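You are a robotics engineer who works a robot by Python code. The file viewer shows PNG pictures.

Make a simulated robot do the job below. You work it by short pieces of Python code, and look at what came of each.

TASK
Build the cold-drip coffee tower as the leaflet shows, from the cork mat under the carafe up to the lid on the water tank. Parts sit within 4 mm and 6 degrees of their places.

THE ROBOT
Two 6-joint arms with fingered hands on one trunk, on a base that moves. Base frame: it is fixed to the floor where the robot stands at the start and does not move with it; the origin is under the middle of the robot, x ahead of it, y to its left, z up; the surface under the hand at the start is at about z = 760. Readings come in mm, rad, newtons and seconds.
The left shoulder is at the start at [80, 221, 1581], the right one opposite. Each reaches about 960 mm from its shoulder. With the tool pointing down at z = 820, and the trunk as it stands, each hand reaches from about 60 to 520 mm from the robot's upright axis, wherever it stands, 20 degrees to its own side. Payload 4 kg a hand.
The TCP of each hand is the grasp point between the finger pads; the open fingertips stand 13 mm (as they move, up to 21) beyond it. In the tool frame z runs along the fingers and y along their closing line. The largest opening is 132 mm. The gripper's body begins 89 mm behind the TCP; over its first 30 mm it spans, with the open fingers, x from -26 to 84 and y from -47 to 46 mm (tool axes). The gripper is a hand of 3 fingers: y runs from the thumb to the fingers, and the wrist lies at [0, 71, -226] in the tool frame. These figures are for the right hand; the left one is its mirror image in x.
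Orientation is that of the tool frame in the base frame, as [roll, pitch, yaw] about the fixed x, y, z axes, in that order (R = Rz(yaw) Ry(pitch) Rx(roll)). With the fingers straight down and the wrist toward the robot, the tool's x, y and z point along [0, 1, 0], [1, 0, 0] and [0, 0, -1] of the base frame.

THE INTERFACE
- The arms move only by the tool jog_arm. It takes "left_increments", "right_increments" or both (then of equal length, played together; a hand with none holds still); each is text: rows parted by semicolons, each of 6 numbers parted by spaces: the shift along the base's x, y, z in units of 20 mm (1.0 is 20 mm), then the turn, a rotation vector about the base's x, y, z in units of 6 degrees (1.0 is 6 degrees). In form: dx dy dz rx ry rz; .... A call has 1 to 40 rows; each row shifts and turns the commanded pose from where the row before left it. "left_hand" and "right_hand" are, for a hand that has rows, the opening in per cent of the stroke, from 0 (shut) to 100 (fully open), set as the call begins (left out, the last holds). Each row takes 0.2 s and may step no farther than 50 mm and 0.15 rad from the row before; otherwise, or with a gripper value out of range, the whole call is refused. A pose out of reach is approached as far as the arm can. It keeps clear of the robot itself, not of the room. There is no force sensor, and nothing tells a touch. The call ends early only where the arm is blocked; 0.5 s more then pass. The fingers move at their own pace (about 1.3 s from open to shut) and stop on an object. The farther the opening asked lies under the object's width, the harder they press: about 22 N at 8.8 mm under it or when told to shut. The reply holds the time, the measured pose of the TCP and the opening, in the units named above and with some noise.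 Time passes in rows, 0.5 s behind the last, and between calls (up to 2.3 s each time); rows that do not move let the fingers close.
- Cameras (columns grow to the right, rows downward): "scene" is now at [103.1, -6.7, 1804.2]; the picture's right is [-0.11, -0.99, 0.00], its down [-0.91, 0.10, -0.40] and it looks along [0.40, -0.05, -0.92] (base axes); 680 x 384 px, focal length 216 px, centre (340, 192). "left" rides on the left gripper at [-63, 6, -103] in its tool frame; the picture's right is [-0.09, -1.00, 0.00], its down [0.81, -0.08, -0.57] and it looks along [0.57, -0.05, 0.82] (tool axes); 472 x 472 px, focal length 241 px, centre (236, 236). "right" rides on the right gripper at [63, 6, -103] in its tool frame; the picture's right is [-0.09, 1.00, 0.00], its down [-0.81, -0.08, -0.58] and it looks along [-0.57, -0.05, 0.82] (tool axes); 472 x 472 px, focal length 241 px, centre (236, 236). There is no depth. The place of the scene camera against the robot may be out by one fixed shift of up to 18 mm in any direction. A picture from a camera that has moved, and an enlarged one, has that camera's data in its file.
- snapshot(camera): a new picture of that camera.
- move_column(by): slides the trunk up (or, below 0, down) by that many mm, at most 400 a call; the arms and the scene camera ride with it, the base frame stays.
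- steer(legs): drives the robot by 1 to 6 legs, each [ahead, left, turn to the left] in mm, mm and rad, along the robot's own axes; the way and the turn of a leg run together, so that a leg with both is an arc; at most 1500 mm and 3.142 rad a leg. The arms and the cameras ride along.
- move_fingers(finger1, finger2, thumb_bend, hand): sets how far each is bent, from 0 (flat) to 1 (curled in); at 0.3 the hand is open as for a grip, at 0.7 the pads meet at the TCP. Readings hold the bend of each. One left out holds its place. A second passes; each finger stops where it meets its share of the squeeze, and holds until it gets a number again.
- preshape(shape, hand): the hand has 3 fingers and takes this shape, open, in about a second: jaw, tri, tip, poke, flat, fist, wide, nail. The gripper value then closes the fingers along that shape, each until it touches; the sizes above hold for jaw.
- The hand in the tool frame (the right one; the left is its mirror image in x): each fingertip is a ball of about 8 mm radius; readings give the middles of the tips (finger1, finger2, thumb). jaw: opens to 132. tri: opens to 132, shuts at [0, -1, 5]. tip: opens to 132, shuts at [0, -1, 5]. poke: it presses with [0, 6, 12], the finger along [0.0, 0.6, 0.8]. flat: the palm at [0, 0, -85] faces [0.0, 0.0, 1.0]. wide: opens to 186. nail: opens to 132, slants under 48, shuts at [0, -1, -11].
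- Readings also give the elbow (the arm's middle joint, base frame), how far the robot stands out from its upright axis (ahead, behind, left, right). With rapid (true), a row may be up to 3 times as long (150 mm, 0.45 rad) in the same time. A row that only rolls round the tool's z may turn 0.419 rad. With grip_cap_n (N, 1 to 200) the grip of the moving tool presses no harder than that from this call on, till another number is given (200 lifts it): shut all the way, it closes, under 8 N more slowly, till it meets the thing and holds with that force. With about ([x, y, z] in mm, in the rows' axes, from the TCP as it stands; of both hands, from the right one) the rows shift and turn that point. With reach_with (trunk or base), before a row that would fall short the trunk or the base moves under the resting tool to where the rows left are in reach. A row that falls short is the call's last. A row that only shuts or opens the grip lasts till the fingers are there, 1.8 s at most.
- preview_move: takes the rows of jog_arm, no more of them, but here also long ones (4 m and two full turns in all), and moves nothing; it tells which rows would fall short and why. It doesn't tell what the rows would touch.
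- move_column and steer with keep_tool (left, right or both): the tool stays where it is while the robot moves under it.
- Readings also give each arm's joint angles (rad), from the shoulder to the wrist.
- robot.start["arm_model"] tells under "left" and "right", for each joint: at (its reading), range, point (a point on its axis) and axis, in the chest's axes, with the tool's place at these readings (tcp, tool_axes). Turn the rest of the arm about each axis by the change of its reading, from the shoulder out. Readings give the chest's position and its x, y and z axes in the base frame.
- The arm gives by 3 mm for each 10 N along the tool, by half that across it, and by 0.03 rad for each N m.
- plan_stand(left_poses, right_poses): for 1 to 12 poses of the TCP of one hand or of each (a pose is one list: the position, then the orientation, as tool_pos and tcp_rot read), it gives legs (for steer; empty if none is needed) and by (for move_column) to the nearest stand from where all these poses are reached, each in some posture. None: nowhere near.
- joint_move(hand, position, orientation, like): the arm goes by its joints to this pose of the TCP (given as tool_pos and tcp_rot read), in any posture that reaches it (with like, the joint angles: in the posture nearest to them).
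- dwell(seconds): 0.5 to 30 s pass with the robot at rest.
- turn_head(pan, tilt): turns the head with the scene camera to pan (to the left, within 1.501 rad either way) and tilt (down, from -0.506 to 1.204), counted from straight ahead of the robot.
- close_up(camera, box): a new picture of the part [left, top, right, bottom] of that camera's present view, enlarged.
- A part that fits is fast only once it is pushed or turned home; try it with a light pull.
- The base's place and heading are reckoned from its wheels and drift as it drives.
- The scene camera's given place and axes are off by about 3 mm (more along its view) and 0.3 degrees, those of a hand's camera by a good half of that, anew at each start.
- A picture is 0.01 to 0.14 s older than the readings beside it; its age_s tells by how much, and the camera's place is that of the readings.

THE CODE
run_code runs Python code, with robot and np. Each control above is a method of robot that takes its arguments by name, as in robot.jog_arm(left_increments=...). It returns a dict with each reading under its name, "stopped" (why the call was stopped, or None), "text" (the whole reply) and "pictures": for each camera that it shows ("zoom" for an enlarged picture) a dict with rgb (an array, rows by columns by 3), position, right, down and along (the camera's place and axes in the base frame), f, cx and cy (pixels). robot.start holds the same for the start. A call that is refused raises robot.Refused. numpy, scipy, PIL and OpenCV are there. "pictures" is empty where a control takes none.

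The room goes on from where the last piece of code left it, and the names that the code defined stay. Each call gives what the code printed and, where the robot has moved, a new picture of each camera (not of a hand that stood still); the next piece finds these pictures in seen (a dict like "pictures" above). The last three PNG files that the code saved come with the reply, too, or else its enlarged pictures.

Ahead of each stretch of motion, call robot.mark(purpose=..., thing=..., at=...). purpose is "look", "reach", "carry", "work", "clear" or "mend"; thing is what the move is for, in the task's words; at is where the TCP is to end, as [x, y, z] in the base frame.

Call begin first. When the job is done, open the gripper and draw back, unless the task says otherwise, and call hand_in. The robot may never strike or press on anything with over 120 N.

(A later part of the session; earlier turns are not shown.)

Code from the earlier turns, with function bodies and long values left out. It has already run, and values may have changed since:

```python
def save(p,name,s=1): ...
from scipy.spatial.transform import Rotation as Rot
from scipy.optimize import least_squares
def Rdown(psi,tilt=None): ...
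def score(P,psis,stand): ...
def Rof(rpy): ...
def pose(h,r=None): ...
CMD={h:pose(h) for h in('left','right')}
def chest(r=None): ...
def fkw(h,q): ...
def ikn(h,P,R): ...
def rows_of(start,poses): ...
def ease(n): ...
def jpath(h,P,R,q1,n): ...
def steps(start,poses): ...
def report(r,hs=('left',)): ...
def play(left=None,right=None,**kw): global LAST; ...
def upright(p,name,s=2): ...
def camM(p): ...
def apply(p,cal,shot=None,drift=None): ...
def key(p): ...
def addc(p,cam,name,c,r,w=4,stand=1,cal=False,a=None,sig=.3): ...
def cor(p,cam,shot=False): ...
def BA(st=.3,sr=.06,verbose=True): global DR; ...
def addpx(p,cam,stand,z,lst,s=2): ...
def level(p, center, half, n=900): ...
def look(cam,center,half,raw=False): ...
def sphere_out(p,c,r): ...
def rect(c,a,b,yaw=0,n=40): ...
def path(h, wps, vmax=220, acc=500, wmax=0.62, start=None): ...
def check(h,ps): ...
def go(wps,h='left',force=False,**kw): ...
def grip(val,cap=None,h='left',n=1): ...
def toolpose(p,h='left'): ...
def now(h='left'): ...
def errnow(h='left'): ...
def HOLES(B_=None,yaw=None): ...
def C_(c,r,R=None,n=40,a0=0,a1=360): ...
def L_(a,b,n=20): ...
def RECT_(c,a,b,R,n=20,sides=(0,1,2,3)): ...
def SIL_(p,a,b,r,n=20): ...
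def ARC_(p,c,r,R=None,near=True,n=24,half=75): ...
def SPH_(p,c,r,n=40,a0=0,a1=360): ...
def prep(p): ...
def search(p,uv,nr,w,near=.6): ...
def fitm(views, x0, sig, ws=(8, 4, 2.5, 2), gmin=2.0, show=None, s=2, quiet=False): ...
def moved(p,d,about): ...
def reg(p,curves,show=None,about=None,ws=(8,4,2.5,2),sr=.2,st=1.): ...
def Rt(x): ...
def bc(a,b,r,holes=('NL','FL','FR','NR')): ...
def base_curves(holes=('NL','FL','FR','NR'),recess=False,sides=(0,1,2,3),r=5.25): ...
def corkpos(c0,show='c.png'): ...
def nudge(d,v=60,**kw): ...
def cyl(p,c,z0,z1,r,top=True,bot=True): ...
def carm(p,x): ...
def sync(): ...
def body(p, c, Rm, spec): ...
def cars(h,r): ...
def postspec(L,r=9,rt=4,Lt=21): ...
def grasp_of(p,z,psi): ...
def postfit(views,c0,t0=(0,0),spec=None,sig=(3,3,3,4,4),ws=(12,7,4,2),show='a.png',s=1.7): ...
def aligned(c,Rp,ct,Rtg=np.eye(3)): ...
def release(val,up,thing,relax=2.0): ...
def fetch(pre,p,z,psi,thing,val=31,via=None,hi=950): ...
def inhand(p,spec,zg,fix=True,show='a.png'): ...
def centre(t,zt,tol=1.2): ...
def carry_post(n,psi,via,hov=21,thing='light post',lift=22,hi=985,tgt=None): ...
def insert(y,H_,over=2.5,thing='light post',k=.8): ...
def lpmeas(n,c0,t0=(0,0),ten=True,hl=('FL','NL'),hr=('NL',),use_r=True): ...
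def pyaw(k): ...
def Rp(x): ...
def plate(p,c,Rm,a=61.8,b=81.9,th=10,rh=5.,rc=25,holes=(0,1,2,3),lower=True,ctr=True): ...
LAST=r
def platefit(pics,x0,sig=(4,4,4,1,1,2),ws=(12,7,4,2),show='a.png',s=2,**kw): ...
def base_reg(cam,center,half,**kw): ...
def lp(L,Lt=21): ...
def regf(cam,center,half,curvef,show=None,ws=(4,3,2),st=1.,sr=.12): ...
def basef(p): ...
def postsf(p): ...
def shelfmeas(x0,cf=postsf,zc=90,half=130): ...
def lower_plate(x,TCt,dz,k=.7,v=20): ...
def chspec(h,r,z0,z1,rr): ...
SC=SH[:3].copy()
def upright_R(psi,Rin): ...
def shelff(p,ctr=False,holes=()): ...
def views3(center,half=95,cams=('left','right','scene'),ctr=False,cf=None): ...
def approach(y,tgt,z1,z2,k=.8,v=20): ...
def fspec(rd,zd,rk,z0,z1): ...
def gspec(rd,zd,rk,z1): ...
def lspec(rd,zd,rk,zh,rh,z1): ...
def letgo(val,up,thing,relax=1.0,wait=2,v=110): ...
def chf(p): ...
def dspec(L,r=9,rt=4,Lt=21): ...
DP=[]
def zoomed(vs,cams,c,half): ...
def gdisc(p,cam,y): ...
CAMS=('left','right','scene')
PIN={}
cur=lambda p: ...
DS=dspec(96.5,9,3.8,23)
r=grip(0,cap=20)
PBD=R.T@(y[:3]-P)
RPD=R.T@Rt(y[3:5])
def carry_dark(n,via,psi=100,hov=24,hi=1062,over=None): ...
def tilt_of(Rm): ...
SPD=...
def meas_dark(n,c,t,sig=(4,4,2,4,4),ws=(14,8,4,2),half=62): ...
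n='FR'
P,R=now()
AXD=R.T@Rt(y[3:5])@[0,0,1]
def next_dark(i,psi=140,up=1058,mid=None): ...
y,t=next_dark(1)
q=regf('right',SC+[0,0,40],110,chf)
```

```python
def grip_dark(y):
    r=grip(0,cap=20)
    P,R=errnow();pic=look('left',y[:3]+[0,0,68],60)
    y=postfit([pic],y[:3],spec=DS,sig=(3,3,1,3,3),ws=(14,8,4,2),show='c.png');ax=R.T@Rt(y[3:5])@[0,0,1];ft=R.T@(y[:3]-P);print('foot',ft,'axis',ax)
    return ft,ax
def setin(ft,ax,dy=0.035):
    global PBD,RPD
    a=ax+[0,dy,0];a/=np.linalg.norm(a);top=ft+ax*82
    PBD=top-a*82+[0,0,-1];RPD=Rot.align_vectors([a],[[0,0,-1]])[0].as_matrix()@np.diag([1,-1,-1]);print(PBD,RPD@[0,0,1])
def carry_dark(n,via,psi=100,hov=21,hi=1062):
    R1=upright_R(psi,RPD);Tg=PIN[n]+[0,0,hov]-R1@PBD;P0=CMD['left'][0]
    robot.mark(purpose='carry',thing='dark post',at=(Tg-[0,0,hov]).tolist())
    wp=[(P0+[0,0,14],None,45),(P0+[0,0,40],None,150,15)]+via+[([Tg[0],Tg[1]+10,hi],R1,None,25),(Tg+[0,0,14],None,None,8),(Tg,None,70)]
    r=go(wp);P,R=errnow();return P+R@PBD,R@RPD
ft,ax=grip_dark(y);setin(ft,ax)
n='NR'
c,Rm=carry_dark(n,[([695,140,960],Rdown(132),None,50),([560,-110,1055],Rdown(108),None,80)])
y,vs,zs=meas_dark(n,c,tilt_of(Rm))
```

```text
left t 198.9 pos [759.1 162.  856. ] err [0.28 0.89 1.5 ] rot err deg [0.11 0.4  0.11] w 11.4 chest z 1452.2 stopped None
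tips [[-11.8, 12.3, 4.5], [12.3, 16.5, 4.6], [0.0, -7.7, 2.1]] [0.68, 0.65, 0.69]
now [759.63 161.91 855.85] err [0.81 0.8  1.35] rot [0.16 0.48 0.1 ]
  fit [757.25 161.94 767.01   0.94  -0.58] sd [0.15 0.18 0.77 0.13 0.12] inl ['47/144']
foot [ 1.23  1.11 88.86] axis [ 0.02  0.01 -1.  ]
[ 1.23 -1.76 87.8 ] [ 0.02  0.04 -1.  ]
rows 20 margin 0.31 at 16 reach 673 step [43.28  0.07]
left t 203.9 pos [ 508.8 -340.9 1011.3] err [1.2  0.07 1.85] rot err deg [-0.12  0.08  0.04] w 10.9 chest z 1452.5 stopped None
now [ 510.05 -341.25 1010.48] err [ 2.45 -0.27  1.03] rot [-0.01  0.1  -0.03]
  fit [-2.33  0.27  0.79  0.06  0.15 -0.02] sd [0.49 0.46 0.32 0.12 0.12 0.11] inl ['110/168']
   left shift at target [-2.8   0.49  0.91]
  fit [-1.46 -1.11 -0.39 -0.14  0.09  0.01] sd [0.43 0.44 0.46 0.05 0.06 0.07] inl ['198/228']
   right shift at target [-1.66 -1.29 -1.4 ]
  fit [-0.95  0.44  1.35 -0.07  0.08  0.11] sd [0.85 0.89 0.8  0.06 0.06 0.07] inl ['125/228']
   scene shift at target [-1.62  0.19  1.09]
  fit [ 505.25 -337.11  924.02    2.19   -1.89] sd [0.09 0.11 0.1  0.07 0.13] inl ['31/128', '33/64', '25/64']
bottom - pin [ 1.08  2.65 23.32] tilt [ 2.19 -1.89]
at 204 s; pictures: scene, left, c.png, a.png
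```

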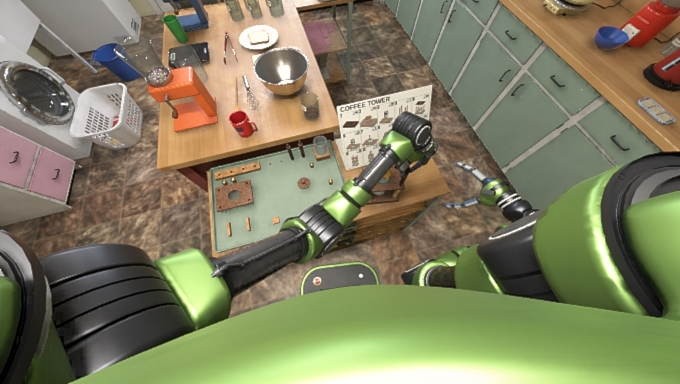

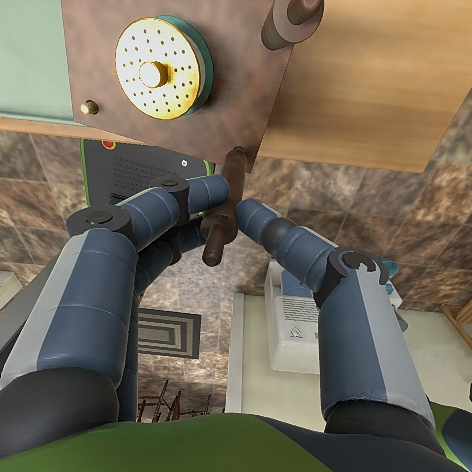

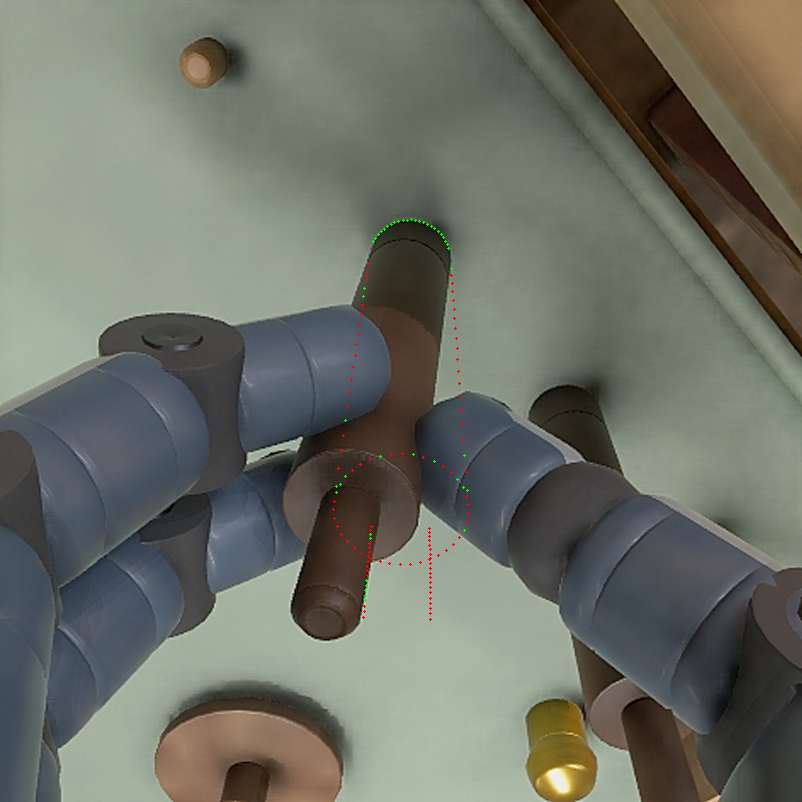

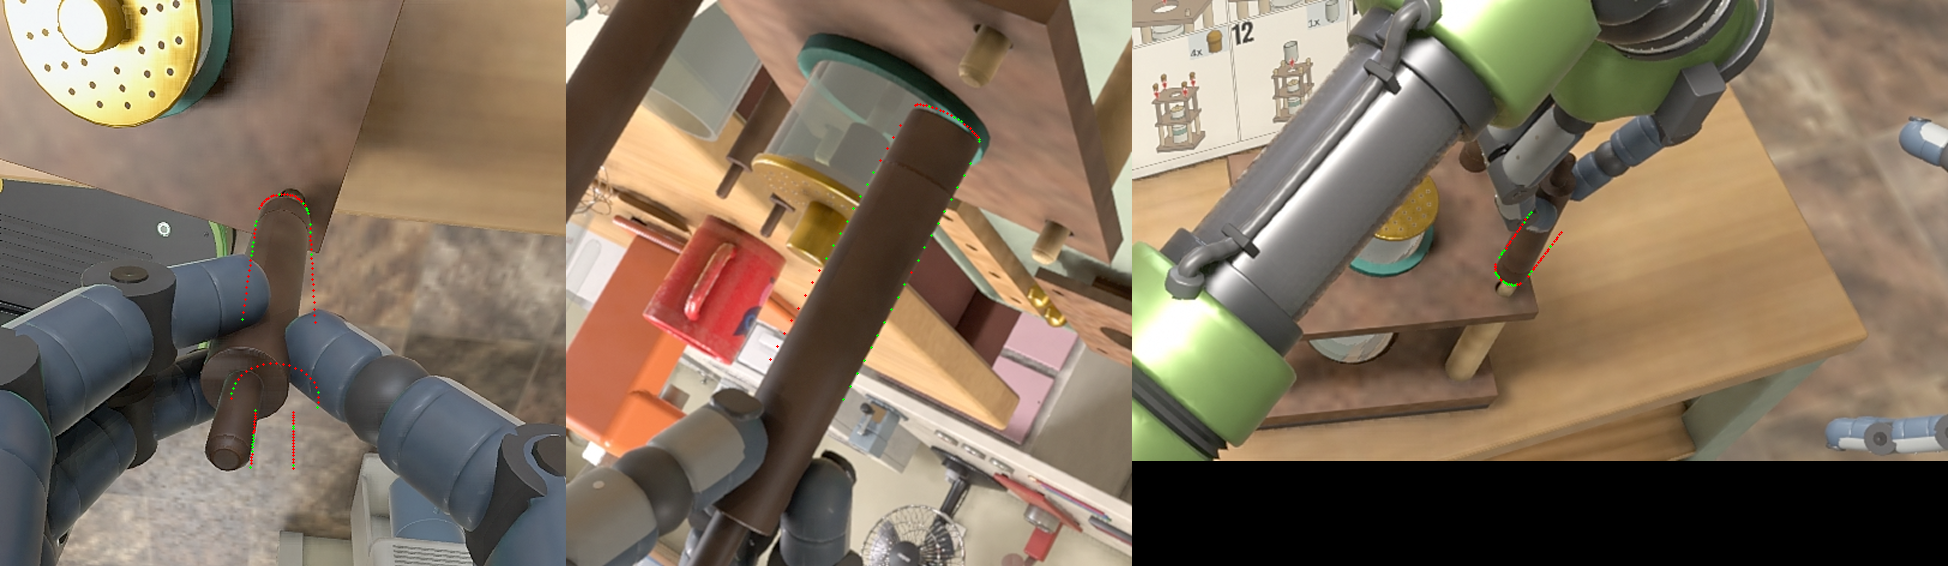

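```python
def init_from_tips(foot):
    tp=np.array(LAST['left_fingertips'] if 'left_fingertips' in LAST else r['left_fingertips'])
    c=least_squares(lambda c:np.linalg.norm(tp[:,:2]-c,axis=1)-np.array([14.2,14.2,15.3]),[0,3]).x
    return np.r_[c,4]
print(type(LAST),list(LAST)[:5])
ct=init_from_tips(None);print(ct)
P,R=now();top=P+R@ct;a=top-y[:3];a/=np.linalg.norm(a);t0=least_squares(lambda t:Rt(t)@[0,0,1]-a,[0,0]).x;print(t0)
y=fitm(lambda y:[(p,body(p,y[:3],Rt(y[3:5]),SPD[k])) for p,k in zip(zs,CAMS)],np.r_[y[:3],t0+[-2,0]],(4,4,2,4,4),ws=(20,14,8,4,2),show='a.png',s=1.2);print(y[:3]-PIN[n])
```

```text
<class 'dict'> ['stopped', 'text', 'time', 'left_tool_pos', 'left_tcp_rot']
[1.64 6.87 4.  ]
[-1.72  1.3 ]
  fit [ 505.12 -337.64  924.61   -2.22   -0.71] sd [0.07 0.07 0.05 0.05 0.08] inl ['72/128', '43/64', '39/64']
[ 0.96  2.12 23.91]
at 204 s; pictures: a.png
```

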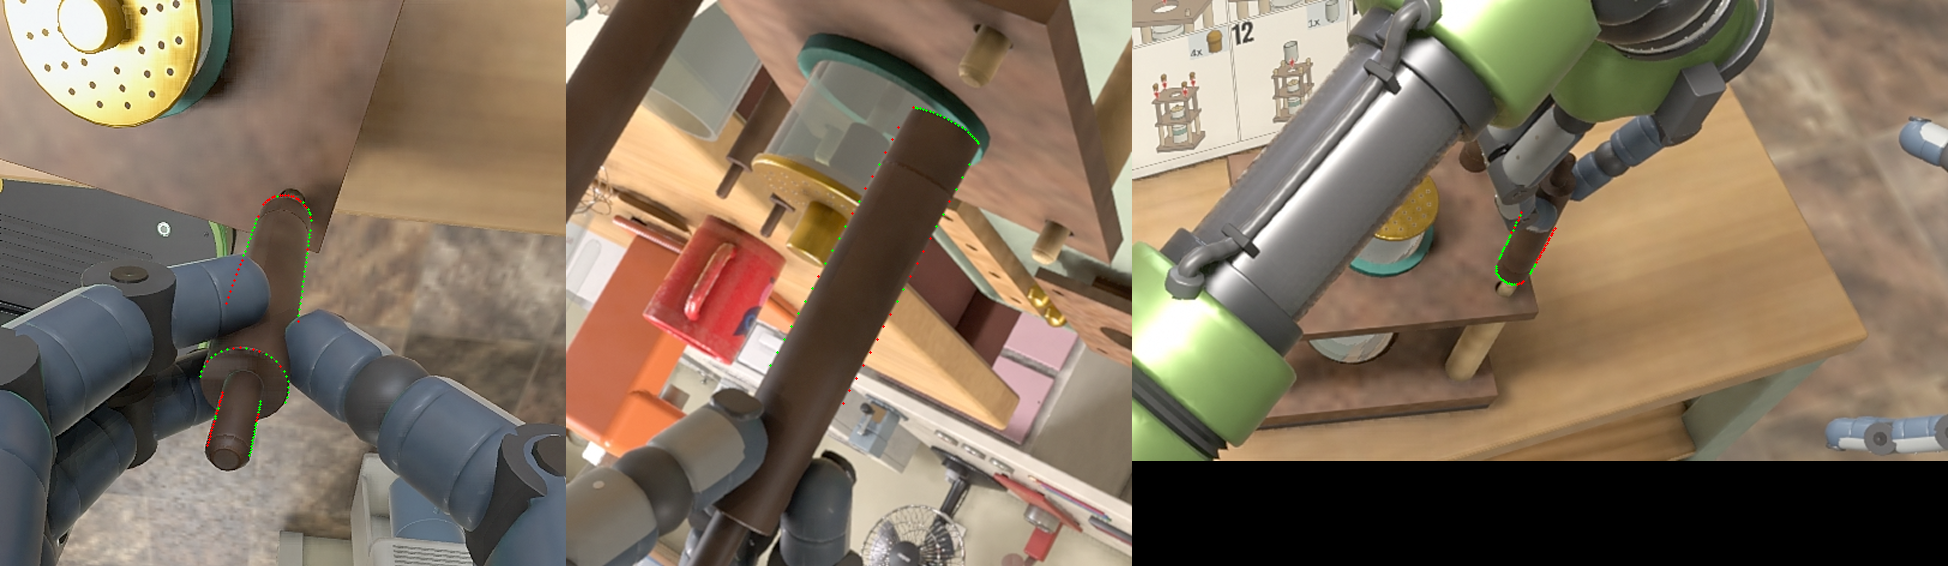

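```python
SPD=dict(left=[('n',96.5,8.85,100),('s',2,8.85,60),('n',0,8.85),('s',100,3.9,117)],right=[('s',2,8.8,68),('n',0,8.85)],scene=[('s',2,8.85,60),('n',0,8.85)])
robot.mark(purpose='carry',thing='dark post',at=(CMD['left'][0]+PIN[n]-y[:3]).tolist())
approach(y,PIN[n],17,14,k=.75)
y,vs,zs=meas_dark(n,PIN[n]+[0,0,15],[0,0])
```

```text
rows 5 margin 0.34 at 3 reach 622 step [3.12 0.01]
left t 205.3 pos [ 508.8 -344.4  999.1] err [ 0.86  1.48 -0.16] rot err deg [-0.08  0.07  0.09] w 10.9 chest z 1452.5 stopped None
now [ 508.4  -343.91  998.51] err [ 0.46  1.97 -0.75] rot [-0.15  0.05  0.01]
  fit [-1.51 -0.33  1.5   0.03  0.07 -0.01] sd [0.47 0.43 0.32 0.11 0.12 0.1 ] inl ['109/168']
   left shift at target [-1.74 -0.22  1.56]
  fit [-1.22 -0.69  1.06 -0.04 -0.03  0.05] sd [0.43 0.46 0.48 0.05 0.06 0.07] inl ['180/228']
   right shift at target [-1.46 -0.61  0.92]
  fit [-0.91  0.32  1.25 -0.04  0.06  0.04] sd [0.85 0.9  0.82 0.06 0.06 0.07] inl ['109/228']
   scene shift at target [-1.58  0.13  0.96]
  fit [ 502.1  -336.61  913.45    0.83    1.34] sd [0.06 0.05 0.05 0.03 0.08] inl ['95/128', '58/64', '54/64']
bottom - pin [-2.06  3.15 12.75] tilt [0.83 1.34]
at 205 s; pictures: scene, left, a.png
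```

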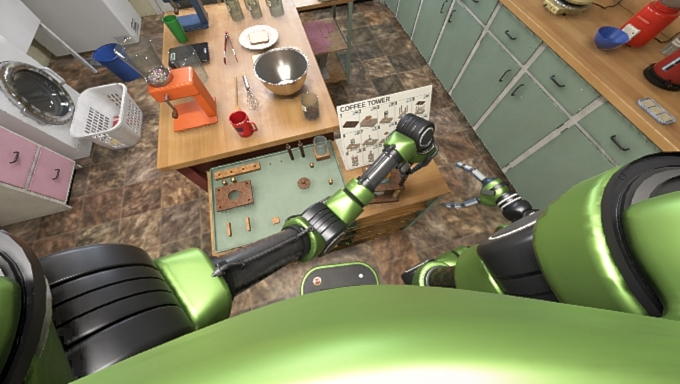

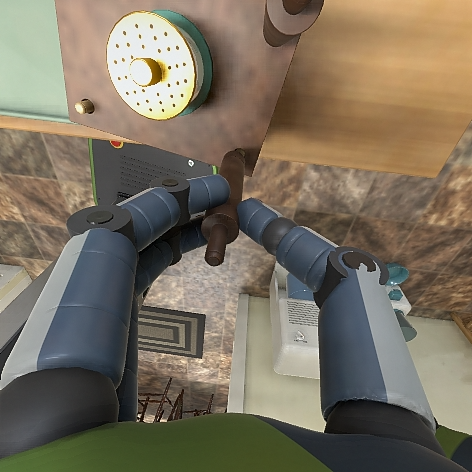

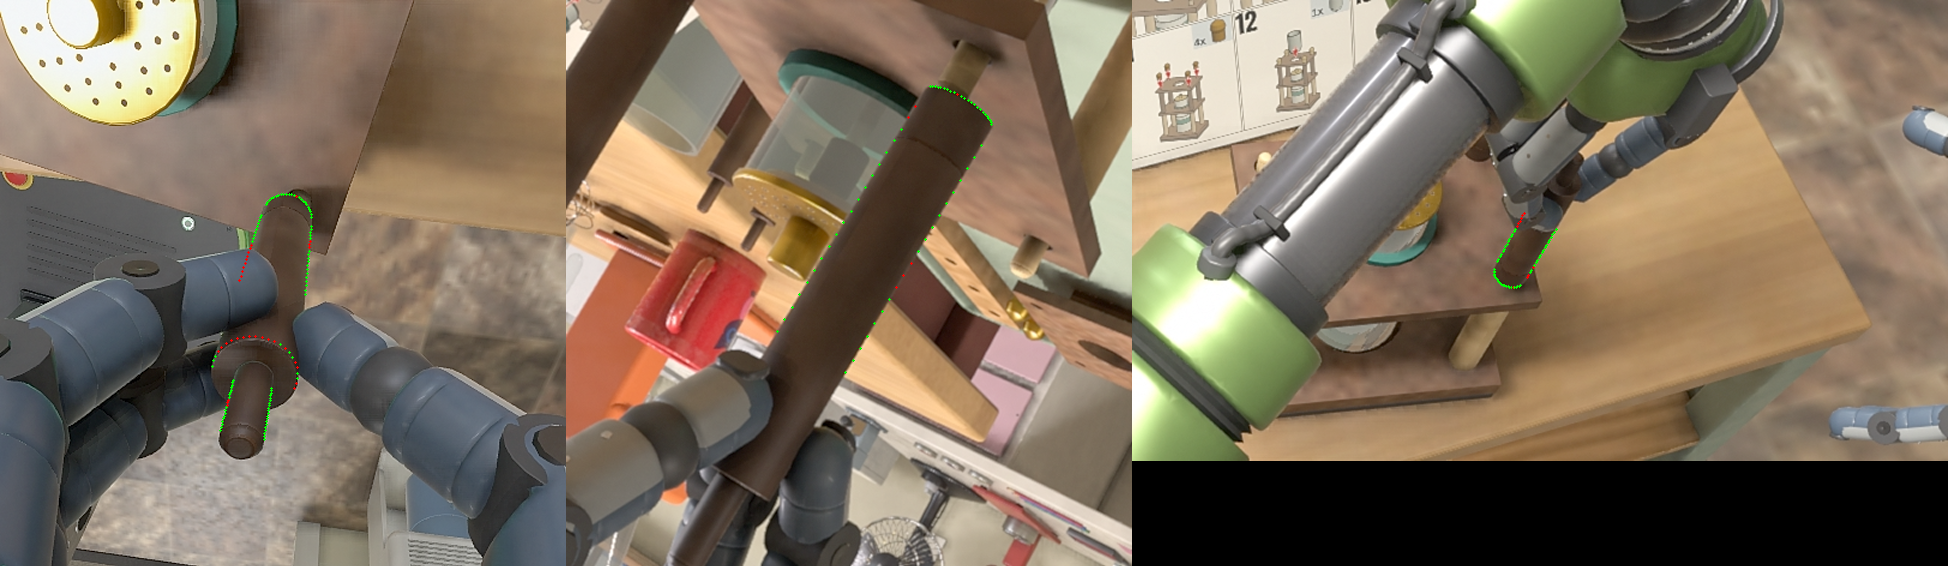

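```python
approach(y,PIN[n],15,15,k=.8)
y,vs,zs=meas_dark(n,PIN[n]+[0,0,15],[0,0])
```

```text
rows 3 margin 0.34 at 0 reach 620 step [1.01 0.01]
left t 206.2 pos [ 507.  -346.  1002.9] err [-0.6   1.16  1.17] rot err deg [0.14 0.25 0.11] w 10.9 chest z 1452.5 stopped None
now [ 507.05 -345.21 1001.99] err [-0.55  1.95  0.26] rot [ 0.15  0.4  -0.04]
  fit [-0.84 -0.27  1.15  0.02  0.01  0.02] sd [0.48 0.44 0.33 0.12 0.12 0.11] inl ['106/168']
   left shift at target [-0.91 -0.22  1.17]
  fit [-1.25 -0.54  1.02 -0.04 -0.03  0.04] sd [0.43 0.46 0.48 0.05 0.06 0.07] inl ['183/228']
   right shift at target [-1.44 -0.48  0.88]
  fit [-1.07  0.62  1.65 -0.05  0.07  0.06] sd [0.86 0.9  0.82 0.06 0.06 0.07] inl ['118/228']
   scene shift at target [-1.71  0.37  1.39]
  fit [ 503.22 -338.71  916.47    0.32    0.1 ] sd [0.06 0.05 0.05 0.03 0.07] inl ['90/128', '58/64', '54/64']
bottom - pin [-0.94  1.05 15.77] tilt [0.32 0.1 ]
at 206 s; pictures: scene, left, a.png
```

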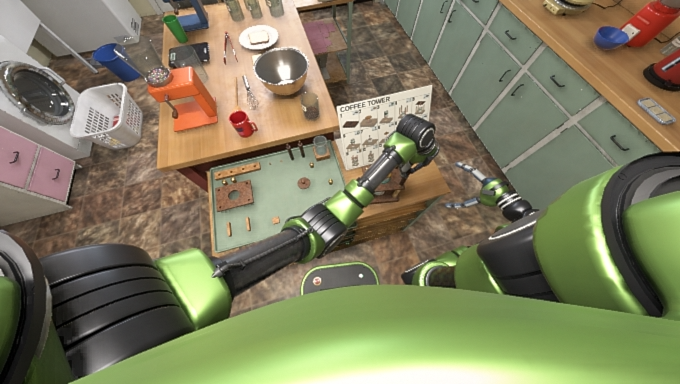

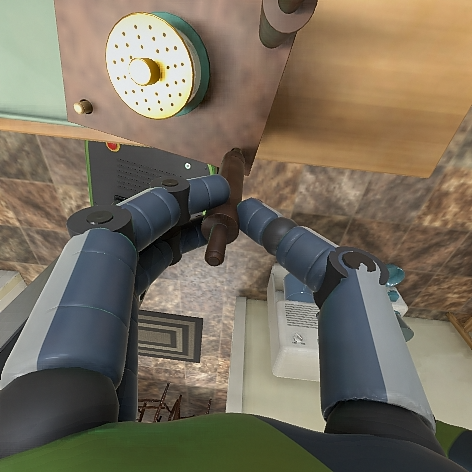

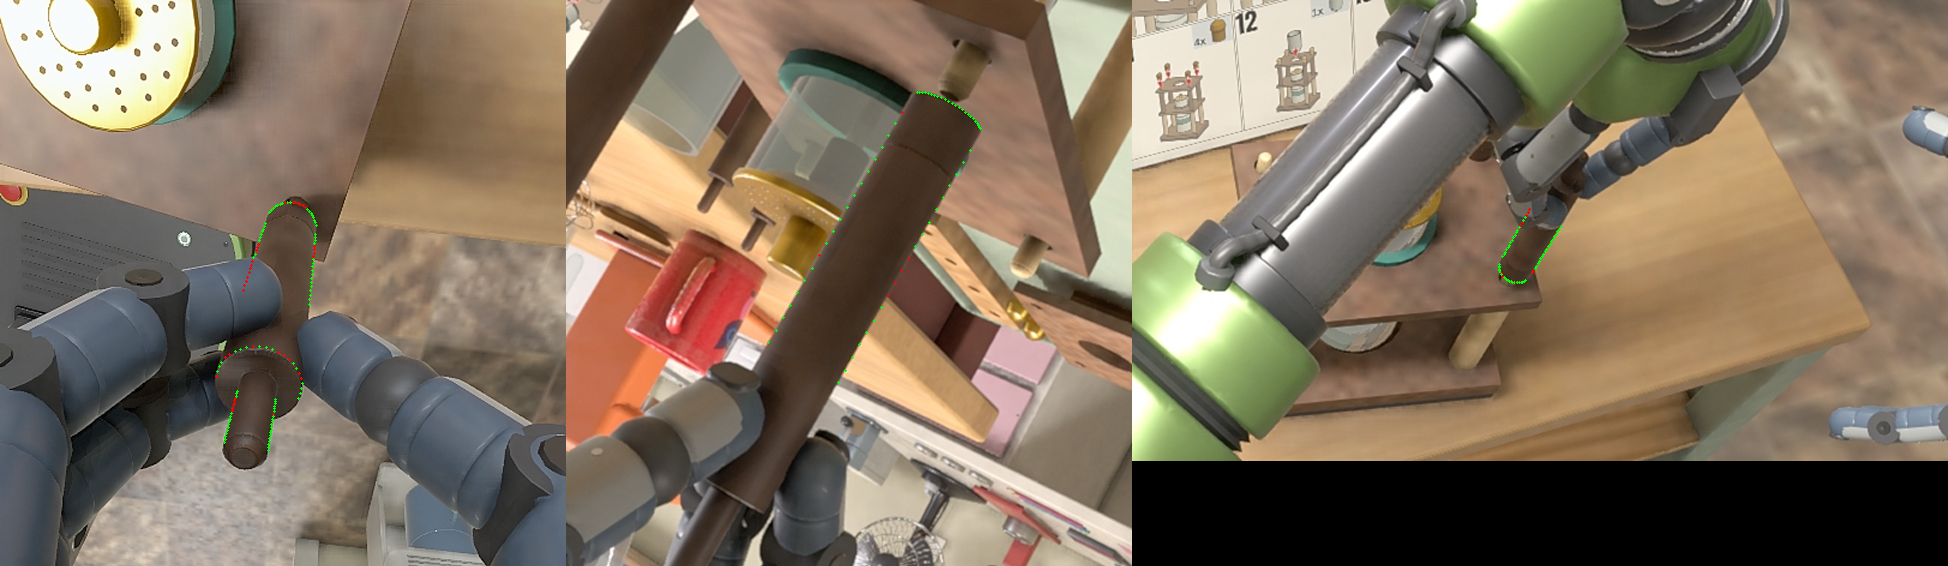

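```python
insert(y,PIN[n],over=1.5,thing='dark post',k=.8)
y,vs,zs=meas_dark(n,PIN[n],[0,0])
```

```text
rows 5 margin 0.34 at 0 reach 624 step [4.76 0.  ]
left t 207.4 pos [ 508.7 -347.3  986.9] err [0.35 0.7  2.44] rot err deg [0.14 0.25 0.11] w 10.9 chest z 1452.6 stopped None
now [ 509.87 -346.42  987.  ] err [1.52 1.58 2.53] rot [0.14 0.41 0.14]
  fit [-1.95 -0.56  0.45 -0.04  0.07 -0.09] sd [0.44 0.4  0.31 0.11 0.12 0.1 ] inl ['110/168']
   left shift at target [-2.08 -0.65  0.44]
  fit [-1.42 -0.62  1.27 -0.05  0.01 -0.01] sd [0.43 0.45 0.47 0.05 0.06 0.07] inl ['182/228']
   right shift at target [-1.36 -0.74  0.98]
  fit [-1.23  0.52  1.71 -0.03  0.04  0.01] sd [0.84 0.89 0.78 0.06 0.06 0.07] inl ['121/228']
   scene shift at target [-1.72  0.24  1.54]
  fit [ 504.12 -339.97  900.86    0.52    0.4 ] sd [0.05 0.05 0.05 0.03 0.06] inl ['97/128', '55/64', '59/64']
bottom - pin [-0.04 -0.21  0.16] tilt [0.52 0.4 ]
at 207 s; pictures: scene, left, a.png
```

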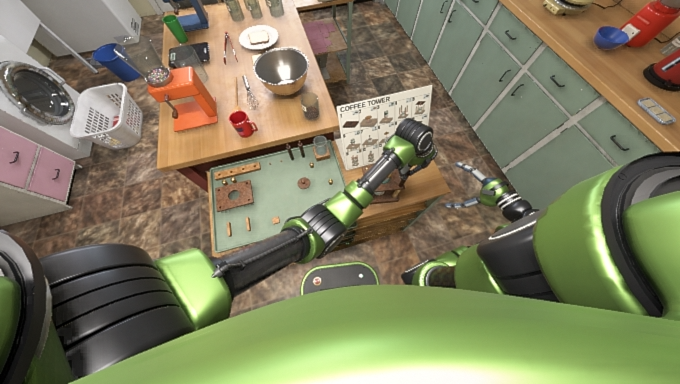

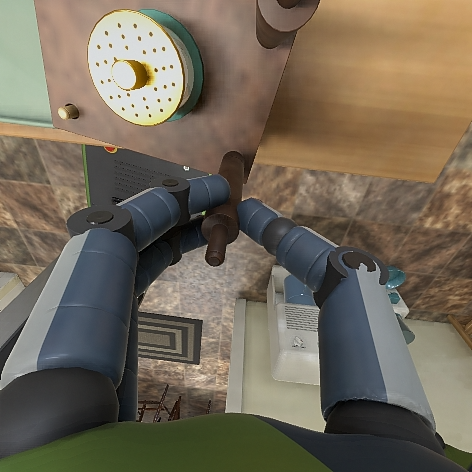

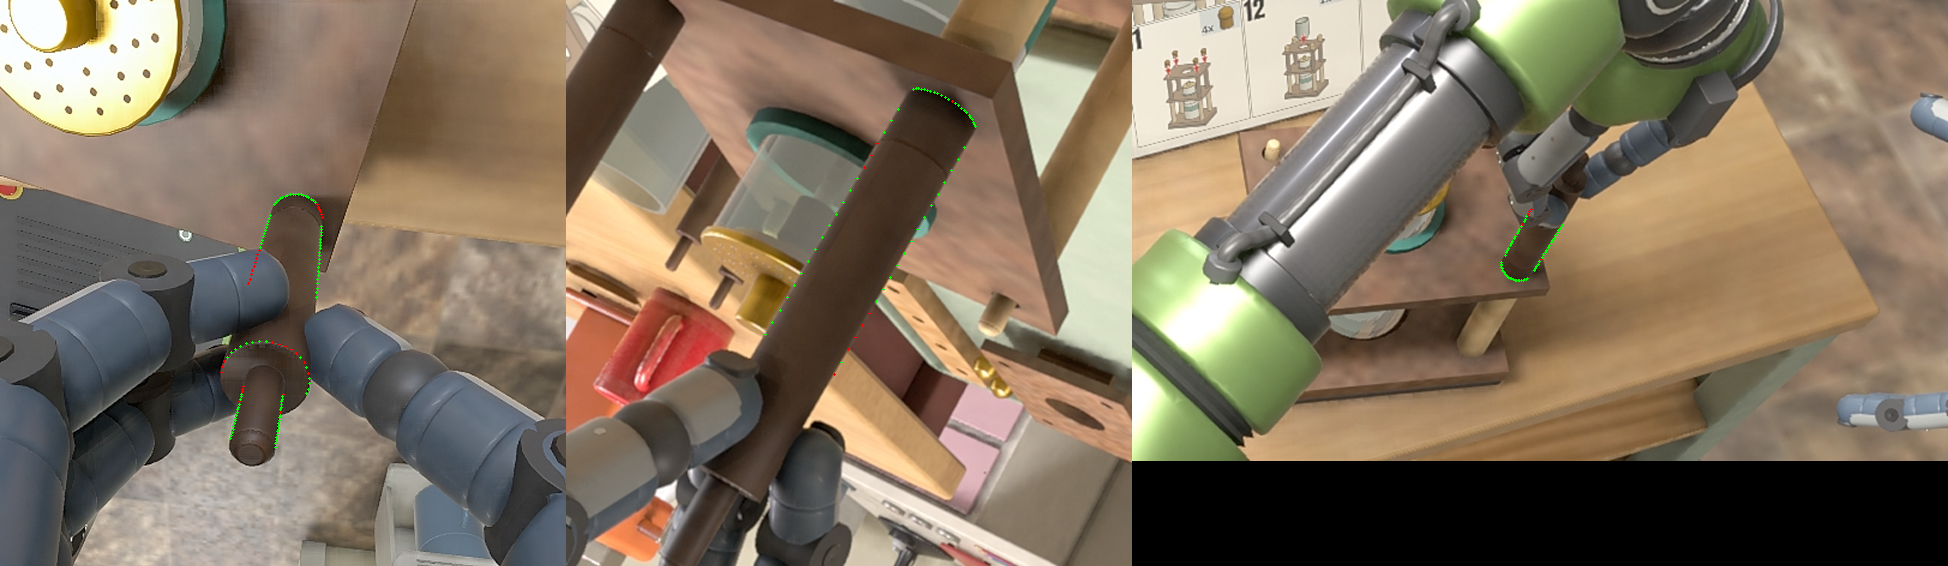

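```python
P,R=now();print('axis in tool',R.T@Rt(y[3:5])@[0,0,1],'foot',R.T@(y[:3]-P))
y,t=next_dark(2,mid=[([530,-200,1062],None,None,50)])
q=regf('right',SC+[0,0,40],110,chf);save(level(q,SC+[0,0,40],110),'b.png')
```

```text
axis in tool [ 0.01  0.06 -1.  ] foot [ 3.35  1.67 86.49]
left t 208.4 pos [ 508.6 -346.9  986.9] err [0.25 1.1  0.94] rot err deg [0.26 0.27 0.11] w 35.0 chest z 1452.5 stopped None
rows 21 margin 0.31 at 2 reach 684 step [43.35  0.1 ]
left t 213.8 pos [769.3 108.  856.4] err [0.95 0.91 1.9 ] rot err deg [ 0.06  0.07 -0.06] w 41.3 chest z 1452.1 stopped None
now [768.5  107.59 855.95] err [0.15 0.5  1.45] rot [ 0.15 -0.02 -0.05]
  fit [766.16 108.43 766.76   0.04  -0.18] sd [0.08 0.09 0.28 0.07 0.06] inl ['110/144']
in tool [0.86 2.33 2.49]
  fit [-1.37 -0.51  1.42 -0.08 -0.01 -0.01] sd [0.42 0.46 0.45 0.05 0.06 0.07] inl ['180/228']
   right shift at target [-1.3  -0.63  1.02]
at 214 s; pictures: scene, left, a.png, b.png
```

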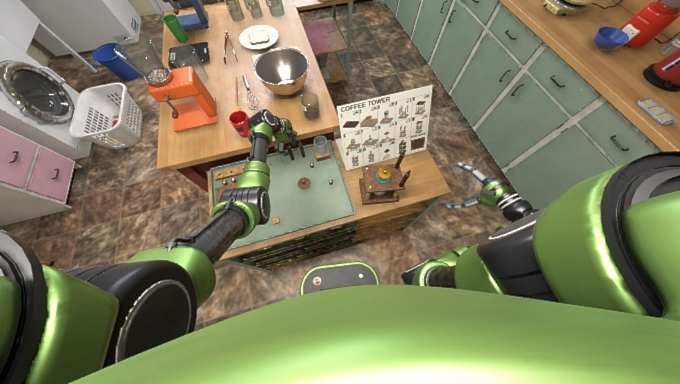

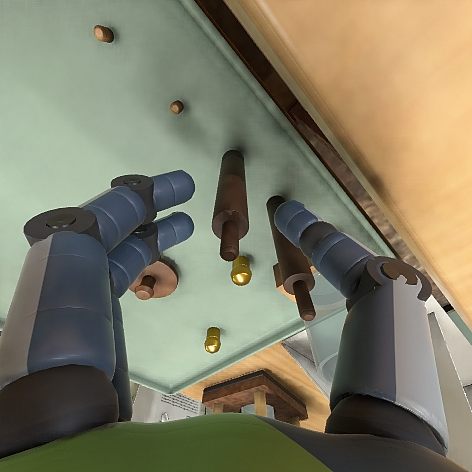

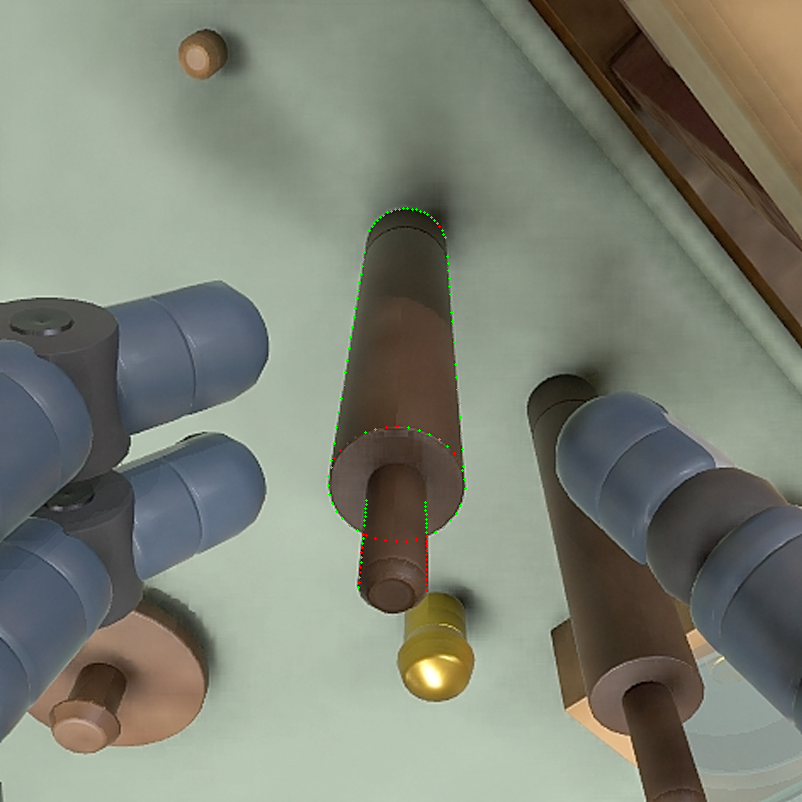

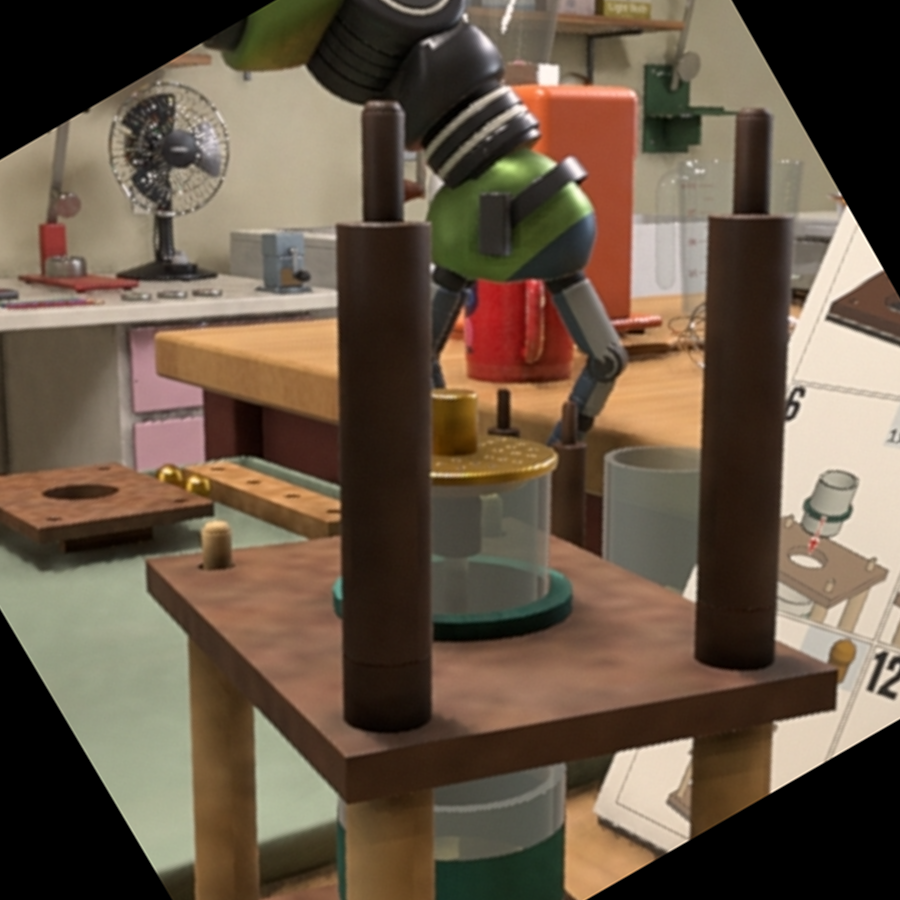

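```python
def grip_dark(y):
    r=grip(0,cap=20);P,R=errnow();ct=init_from_tips(None);top=P+R@ct
    a=top-y[:3];a/=np.linalg.norm(a);t0=least_squares(lambda t:Rt(t)@[0,0,1]-a,[0,0]).x
    pic=look('left',y[:3]+[0,0,68],60)
    y=postfit([pic],y[:3],t0,spec=DS,sig=(2,2,1,3,3),ws=(20,14,8,4,2),show='c.png');ax=R.T@Rt(y[3:5])@[0,0,1];ft=R.T@(y[:3]-P);print('tips c',ct,'foot',ft,'axis',ax)
    return ft,ax
ft,ax=grip_dark(y);setin(ft,ax,dy=max(0.055-ax[1],0.005))
n='FL'
c,Rm=carry_dark(n,[([705,90,950],Rdown(132),None,45),([620,-110,1030],Rdown(108),None,60)],hov=23,hi=1036)
y,vs,zs=meas_dark(n,c,tilt_of(Rm),ws=(20,14,8,4,2))
```

```text
left t 215.6 pos [769.2 107.9 856.3] err [0.85 0.81 1.8 ] rot err deg [ 0.13  0.16 -0.06] w 10.7 chest z 1452.1 stopped None
tips [[-12.3, 10.7, 4.3], [11.8, 13.6, 5.6], [0.1, -12.2, 3.6]] [0.68, 0.67, 0.67]
now [768.44 107.5  855.76] err [0.09 0.42 1.26] rot [ 0.15  0.   -0.07]
  fit [766.69 108.04 766.97  -0.27  -0.72] sd [0.07 0.09 0.31 0.07 0.06] inl ['104/144']
tips c [0.68 3.76 4.  ] foot [ 0.9   1.53 88.79] axis [ 0.    0.01 -1.  ]
[ 0.9  -1.79 87.68] [ 0.    0.05 -1.  ]
rows 15 margin 0.44 at 10 reach 679 step [43.05  0.09]
left t 219.1 pos [ 590.2 -220.6 1013.6] err [-1.56 -1.11  2.26] rot err deg [0.29 0.21 0.11] w 9.9 chest z 1451.6 stopped None
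now [ 590.52 -220.77 1012.3 ] err [-1.24 -1.29  0.96] rot [0.33 0.27 0.13]
  fit [-1.11 -0.32  1.01 -0.06  0.16 -0.07] sd [0.41 0.43 0.37 0.1  0.11 0.08] inl ['109/168']
   left shift at target [-1.72 -0.39  1.36]
  fit [-1.37 -0.76  1.39 -0.06 -0.01  0.01] sd [0.44 0.45 0.47 0.05 0.06 0.07] inl ['182/228']
   right shift at target [-1.39 -0.84  1.07]
  fit [-1.78  0.62  1.72 -0.06  0.02  0.08] sd [0.79 0.84 0.72 0.06 0.06 0.06] inl ['204/228']
   scene shift at target [-1.72  0.45  1.8 ]
  fit [ 589.75 -215.41  920.76    1.74   -3.  ] sd [0.09 0.07 0.06 0.05 0.08] inl ['82/128', '29/64', '34/64']
bottom - pin [-0.4   1.29 20.06] tilt [ 1.74 -3.  ]
at 219 s; pictures: scene, left, c.png, a.png
```

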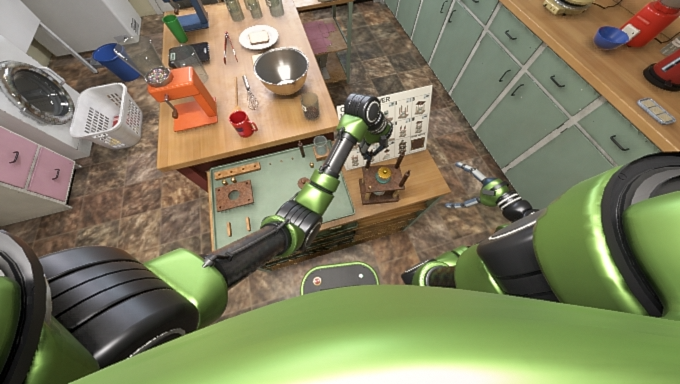

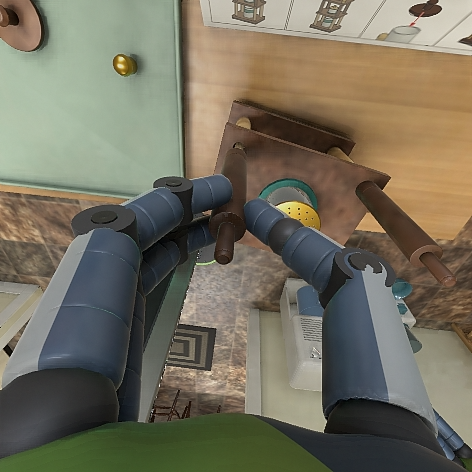

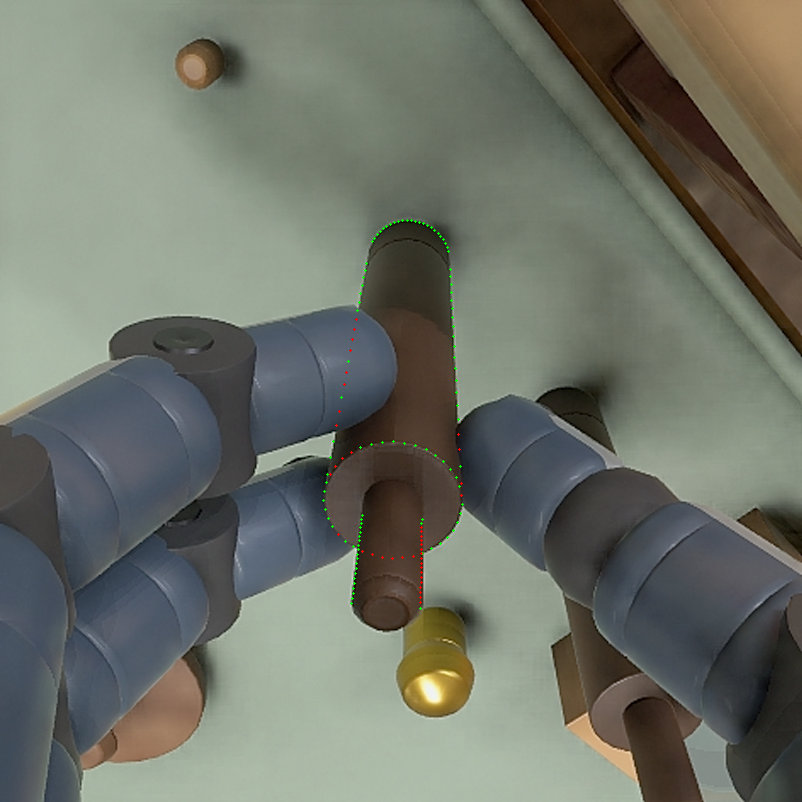

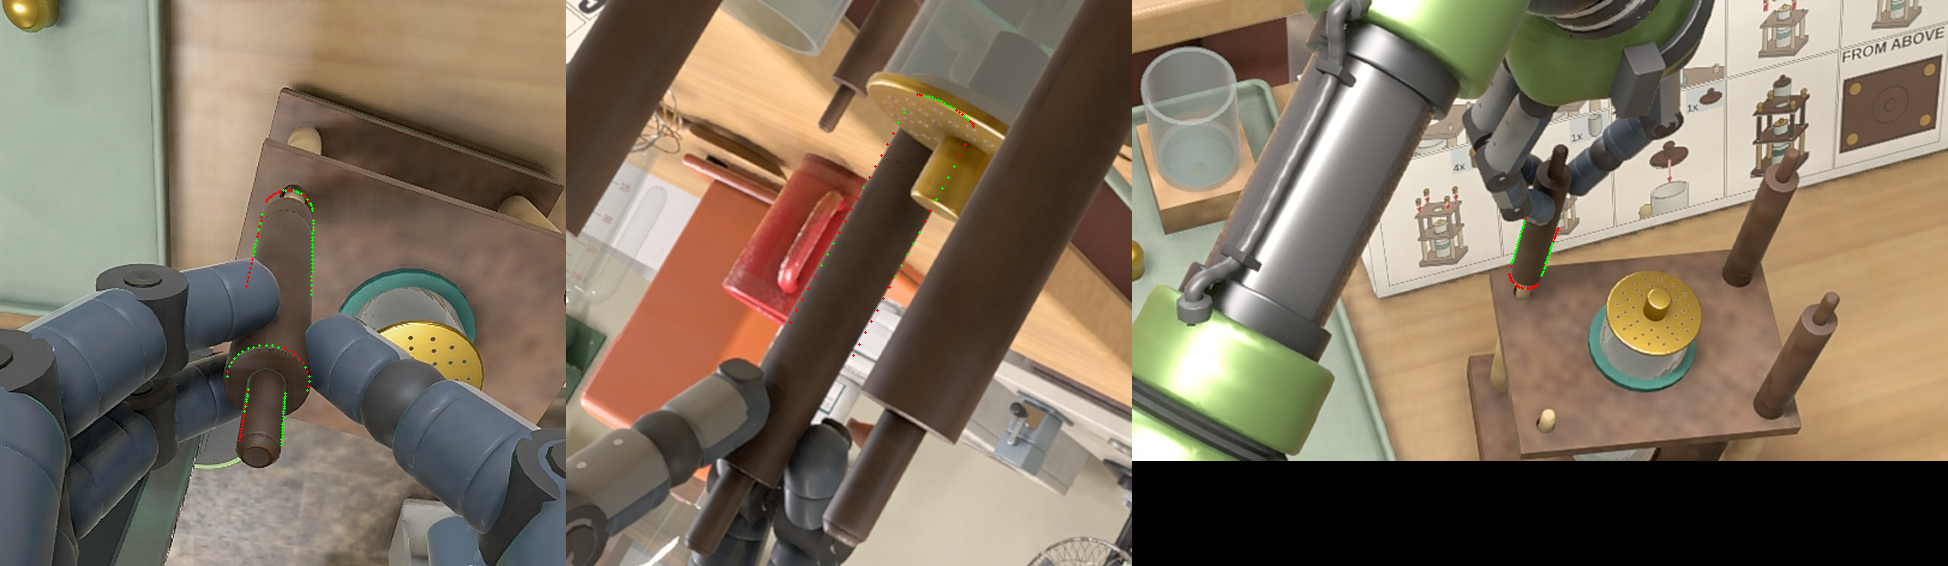

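```python
SPD0=dict(SPD)
SPD=dict(SPD0,right=[('s',34,8.8,70),('n',96.5,8.8,60),('s',100,3.9,116)])
y=fitm(lambda y:[(p,body(p,y[:3],Rt(y[3:5]),SPD[k])) for p,k in zip(zs,CAMS)],np.r_[PIN[n]+[-2,1,24],1.5,0],(4,4,2,4,4),ws=(14,8,4,2),show='a.png',s=1.2);print(y[:3]-PIN[n])
```

```text
fit [ 588.92 -215.69  927.13    1.38   -1.36] sd [0.07 0.05 0.05 0.04 0.05] inl ['98/128', '64/104', '44/64']
[-1.23  1.01 26.43]
at 219 s; pictures: a.png
```

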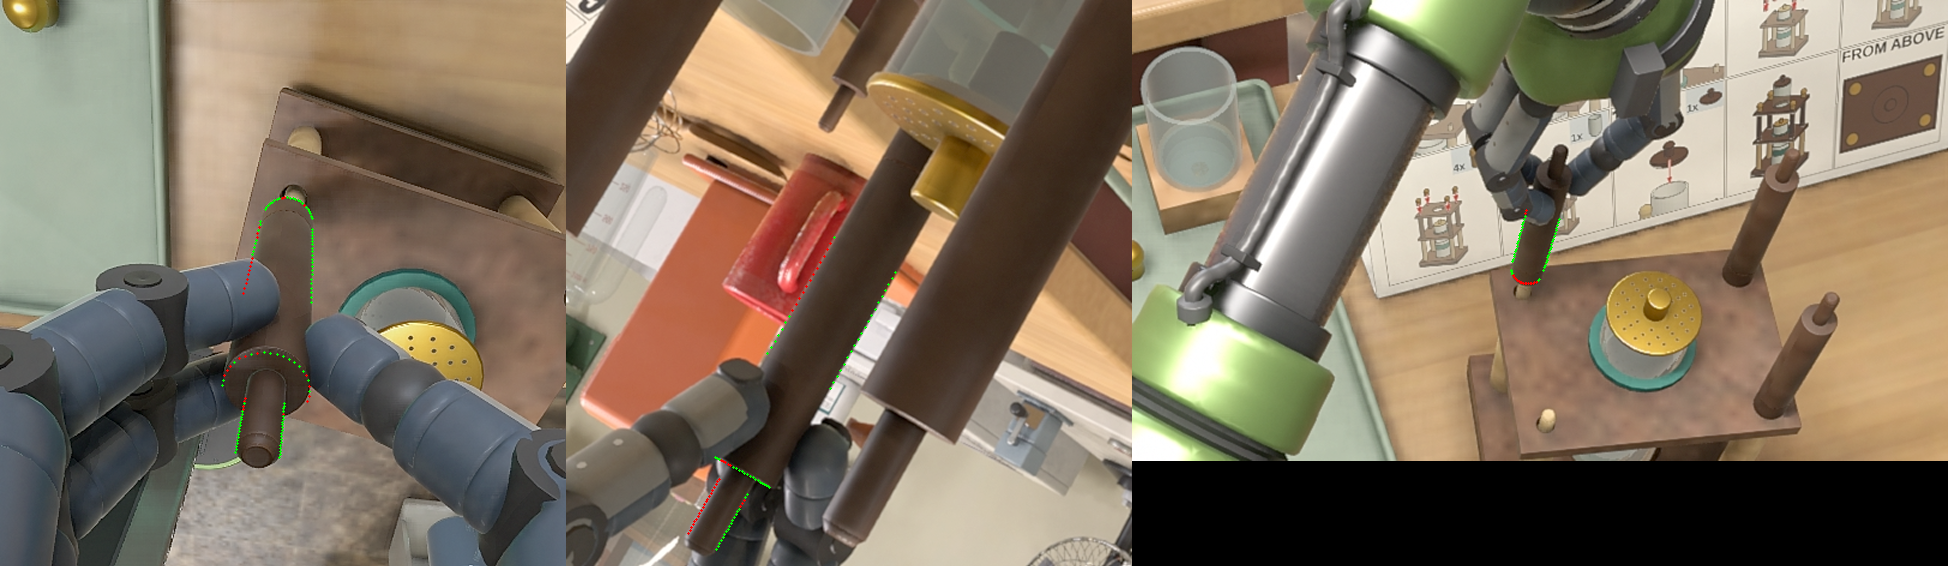

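```python
DTOP={}
def fit_standing(m,vs,cams,L0=96,show='b.png'):
    zz=zoomed([vs[CAMS.index(k)] for k in cams],cams,PIN[m]+[0,0,58],66)
    def mod(x):
        Rm=Rt(x[3:5]);return [(p,body(p,x[:3],Rm,[('s',2,x[6],x[5]-2),('n',0,x[6]),('n',x[5],x[6],80),('s',x[5]+3,x[7],x[5]+19),('c',x[5]+x[8],2.5)])) for p in zz]
    return fitm(mod,np.r_[PIN[m],0,0,L0,8.85,3.9,22.5],(2,2,1,2,2,3,.3,.3,2),ws=(10,6,4,2),show=show,s=1.2)
x=fit_standing('FR',vs,['left','right','scene']);x=fit_standing('NR',vs,['right','scene'],show='c.png')
```

```text
fit [ 587.91 -340.52  900.79   -0.05    0.12   97.56    8.87    3.87   21.48] sd [0.05 0.06 0.05 0.04 0.03 0.06 0.02 0.03 0.06] inl ['133/168', '134/168', '148/168']
  fit [ 503.9  -339.87  900.71   -0.02    0.04   97.71    8.77    3.93   22.5 ] sd [0.07 0.1  0.06 0.07 0.04 0.08 0.03 0.03 0.06] inl ['156/168', '142/168']
at 219 s; pictures: b.png, c.png
```

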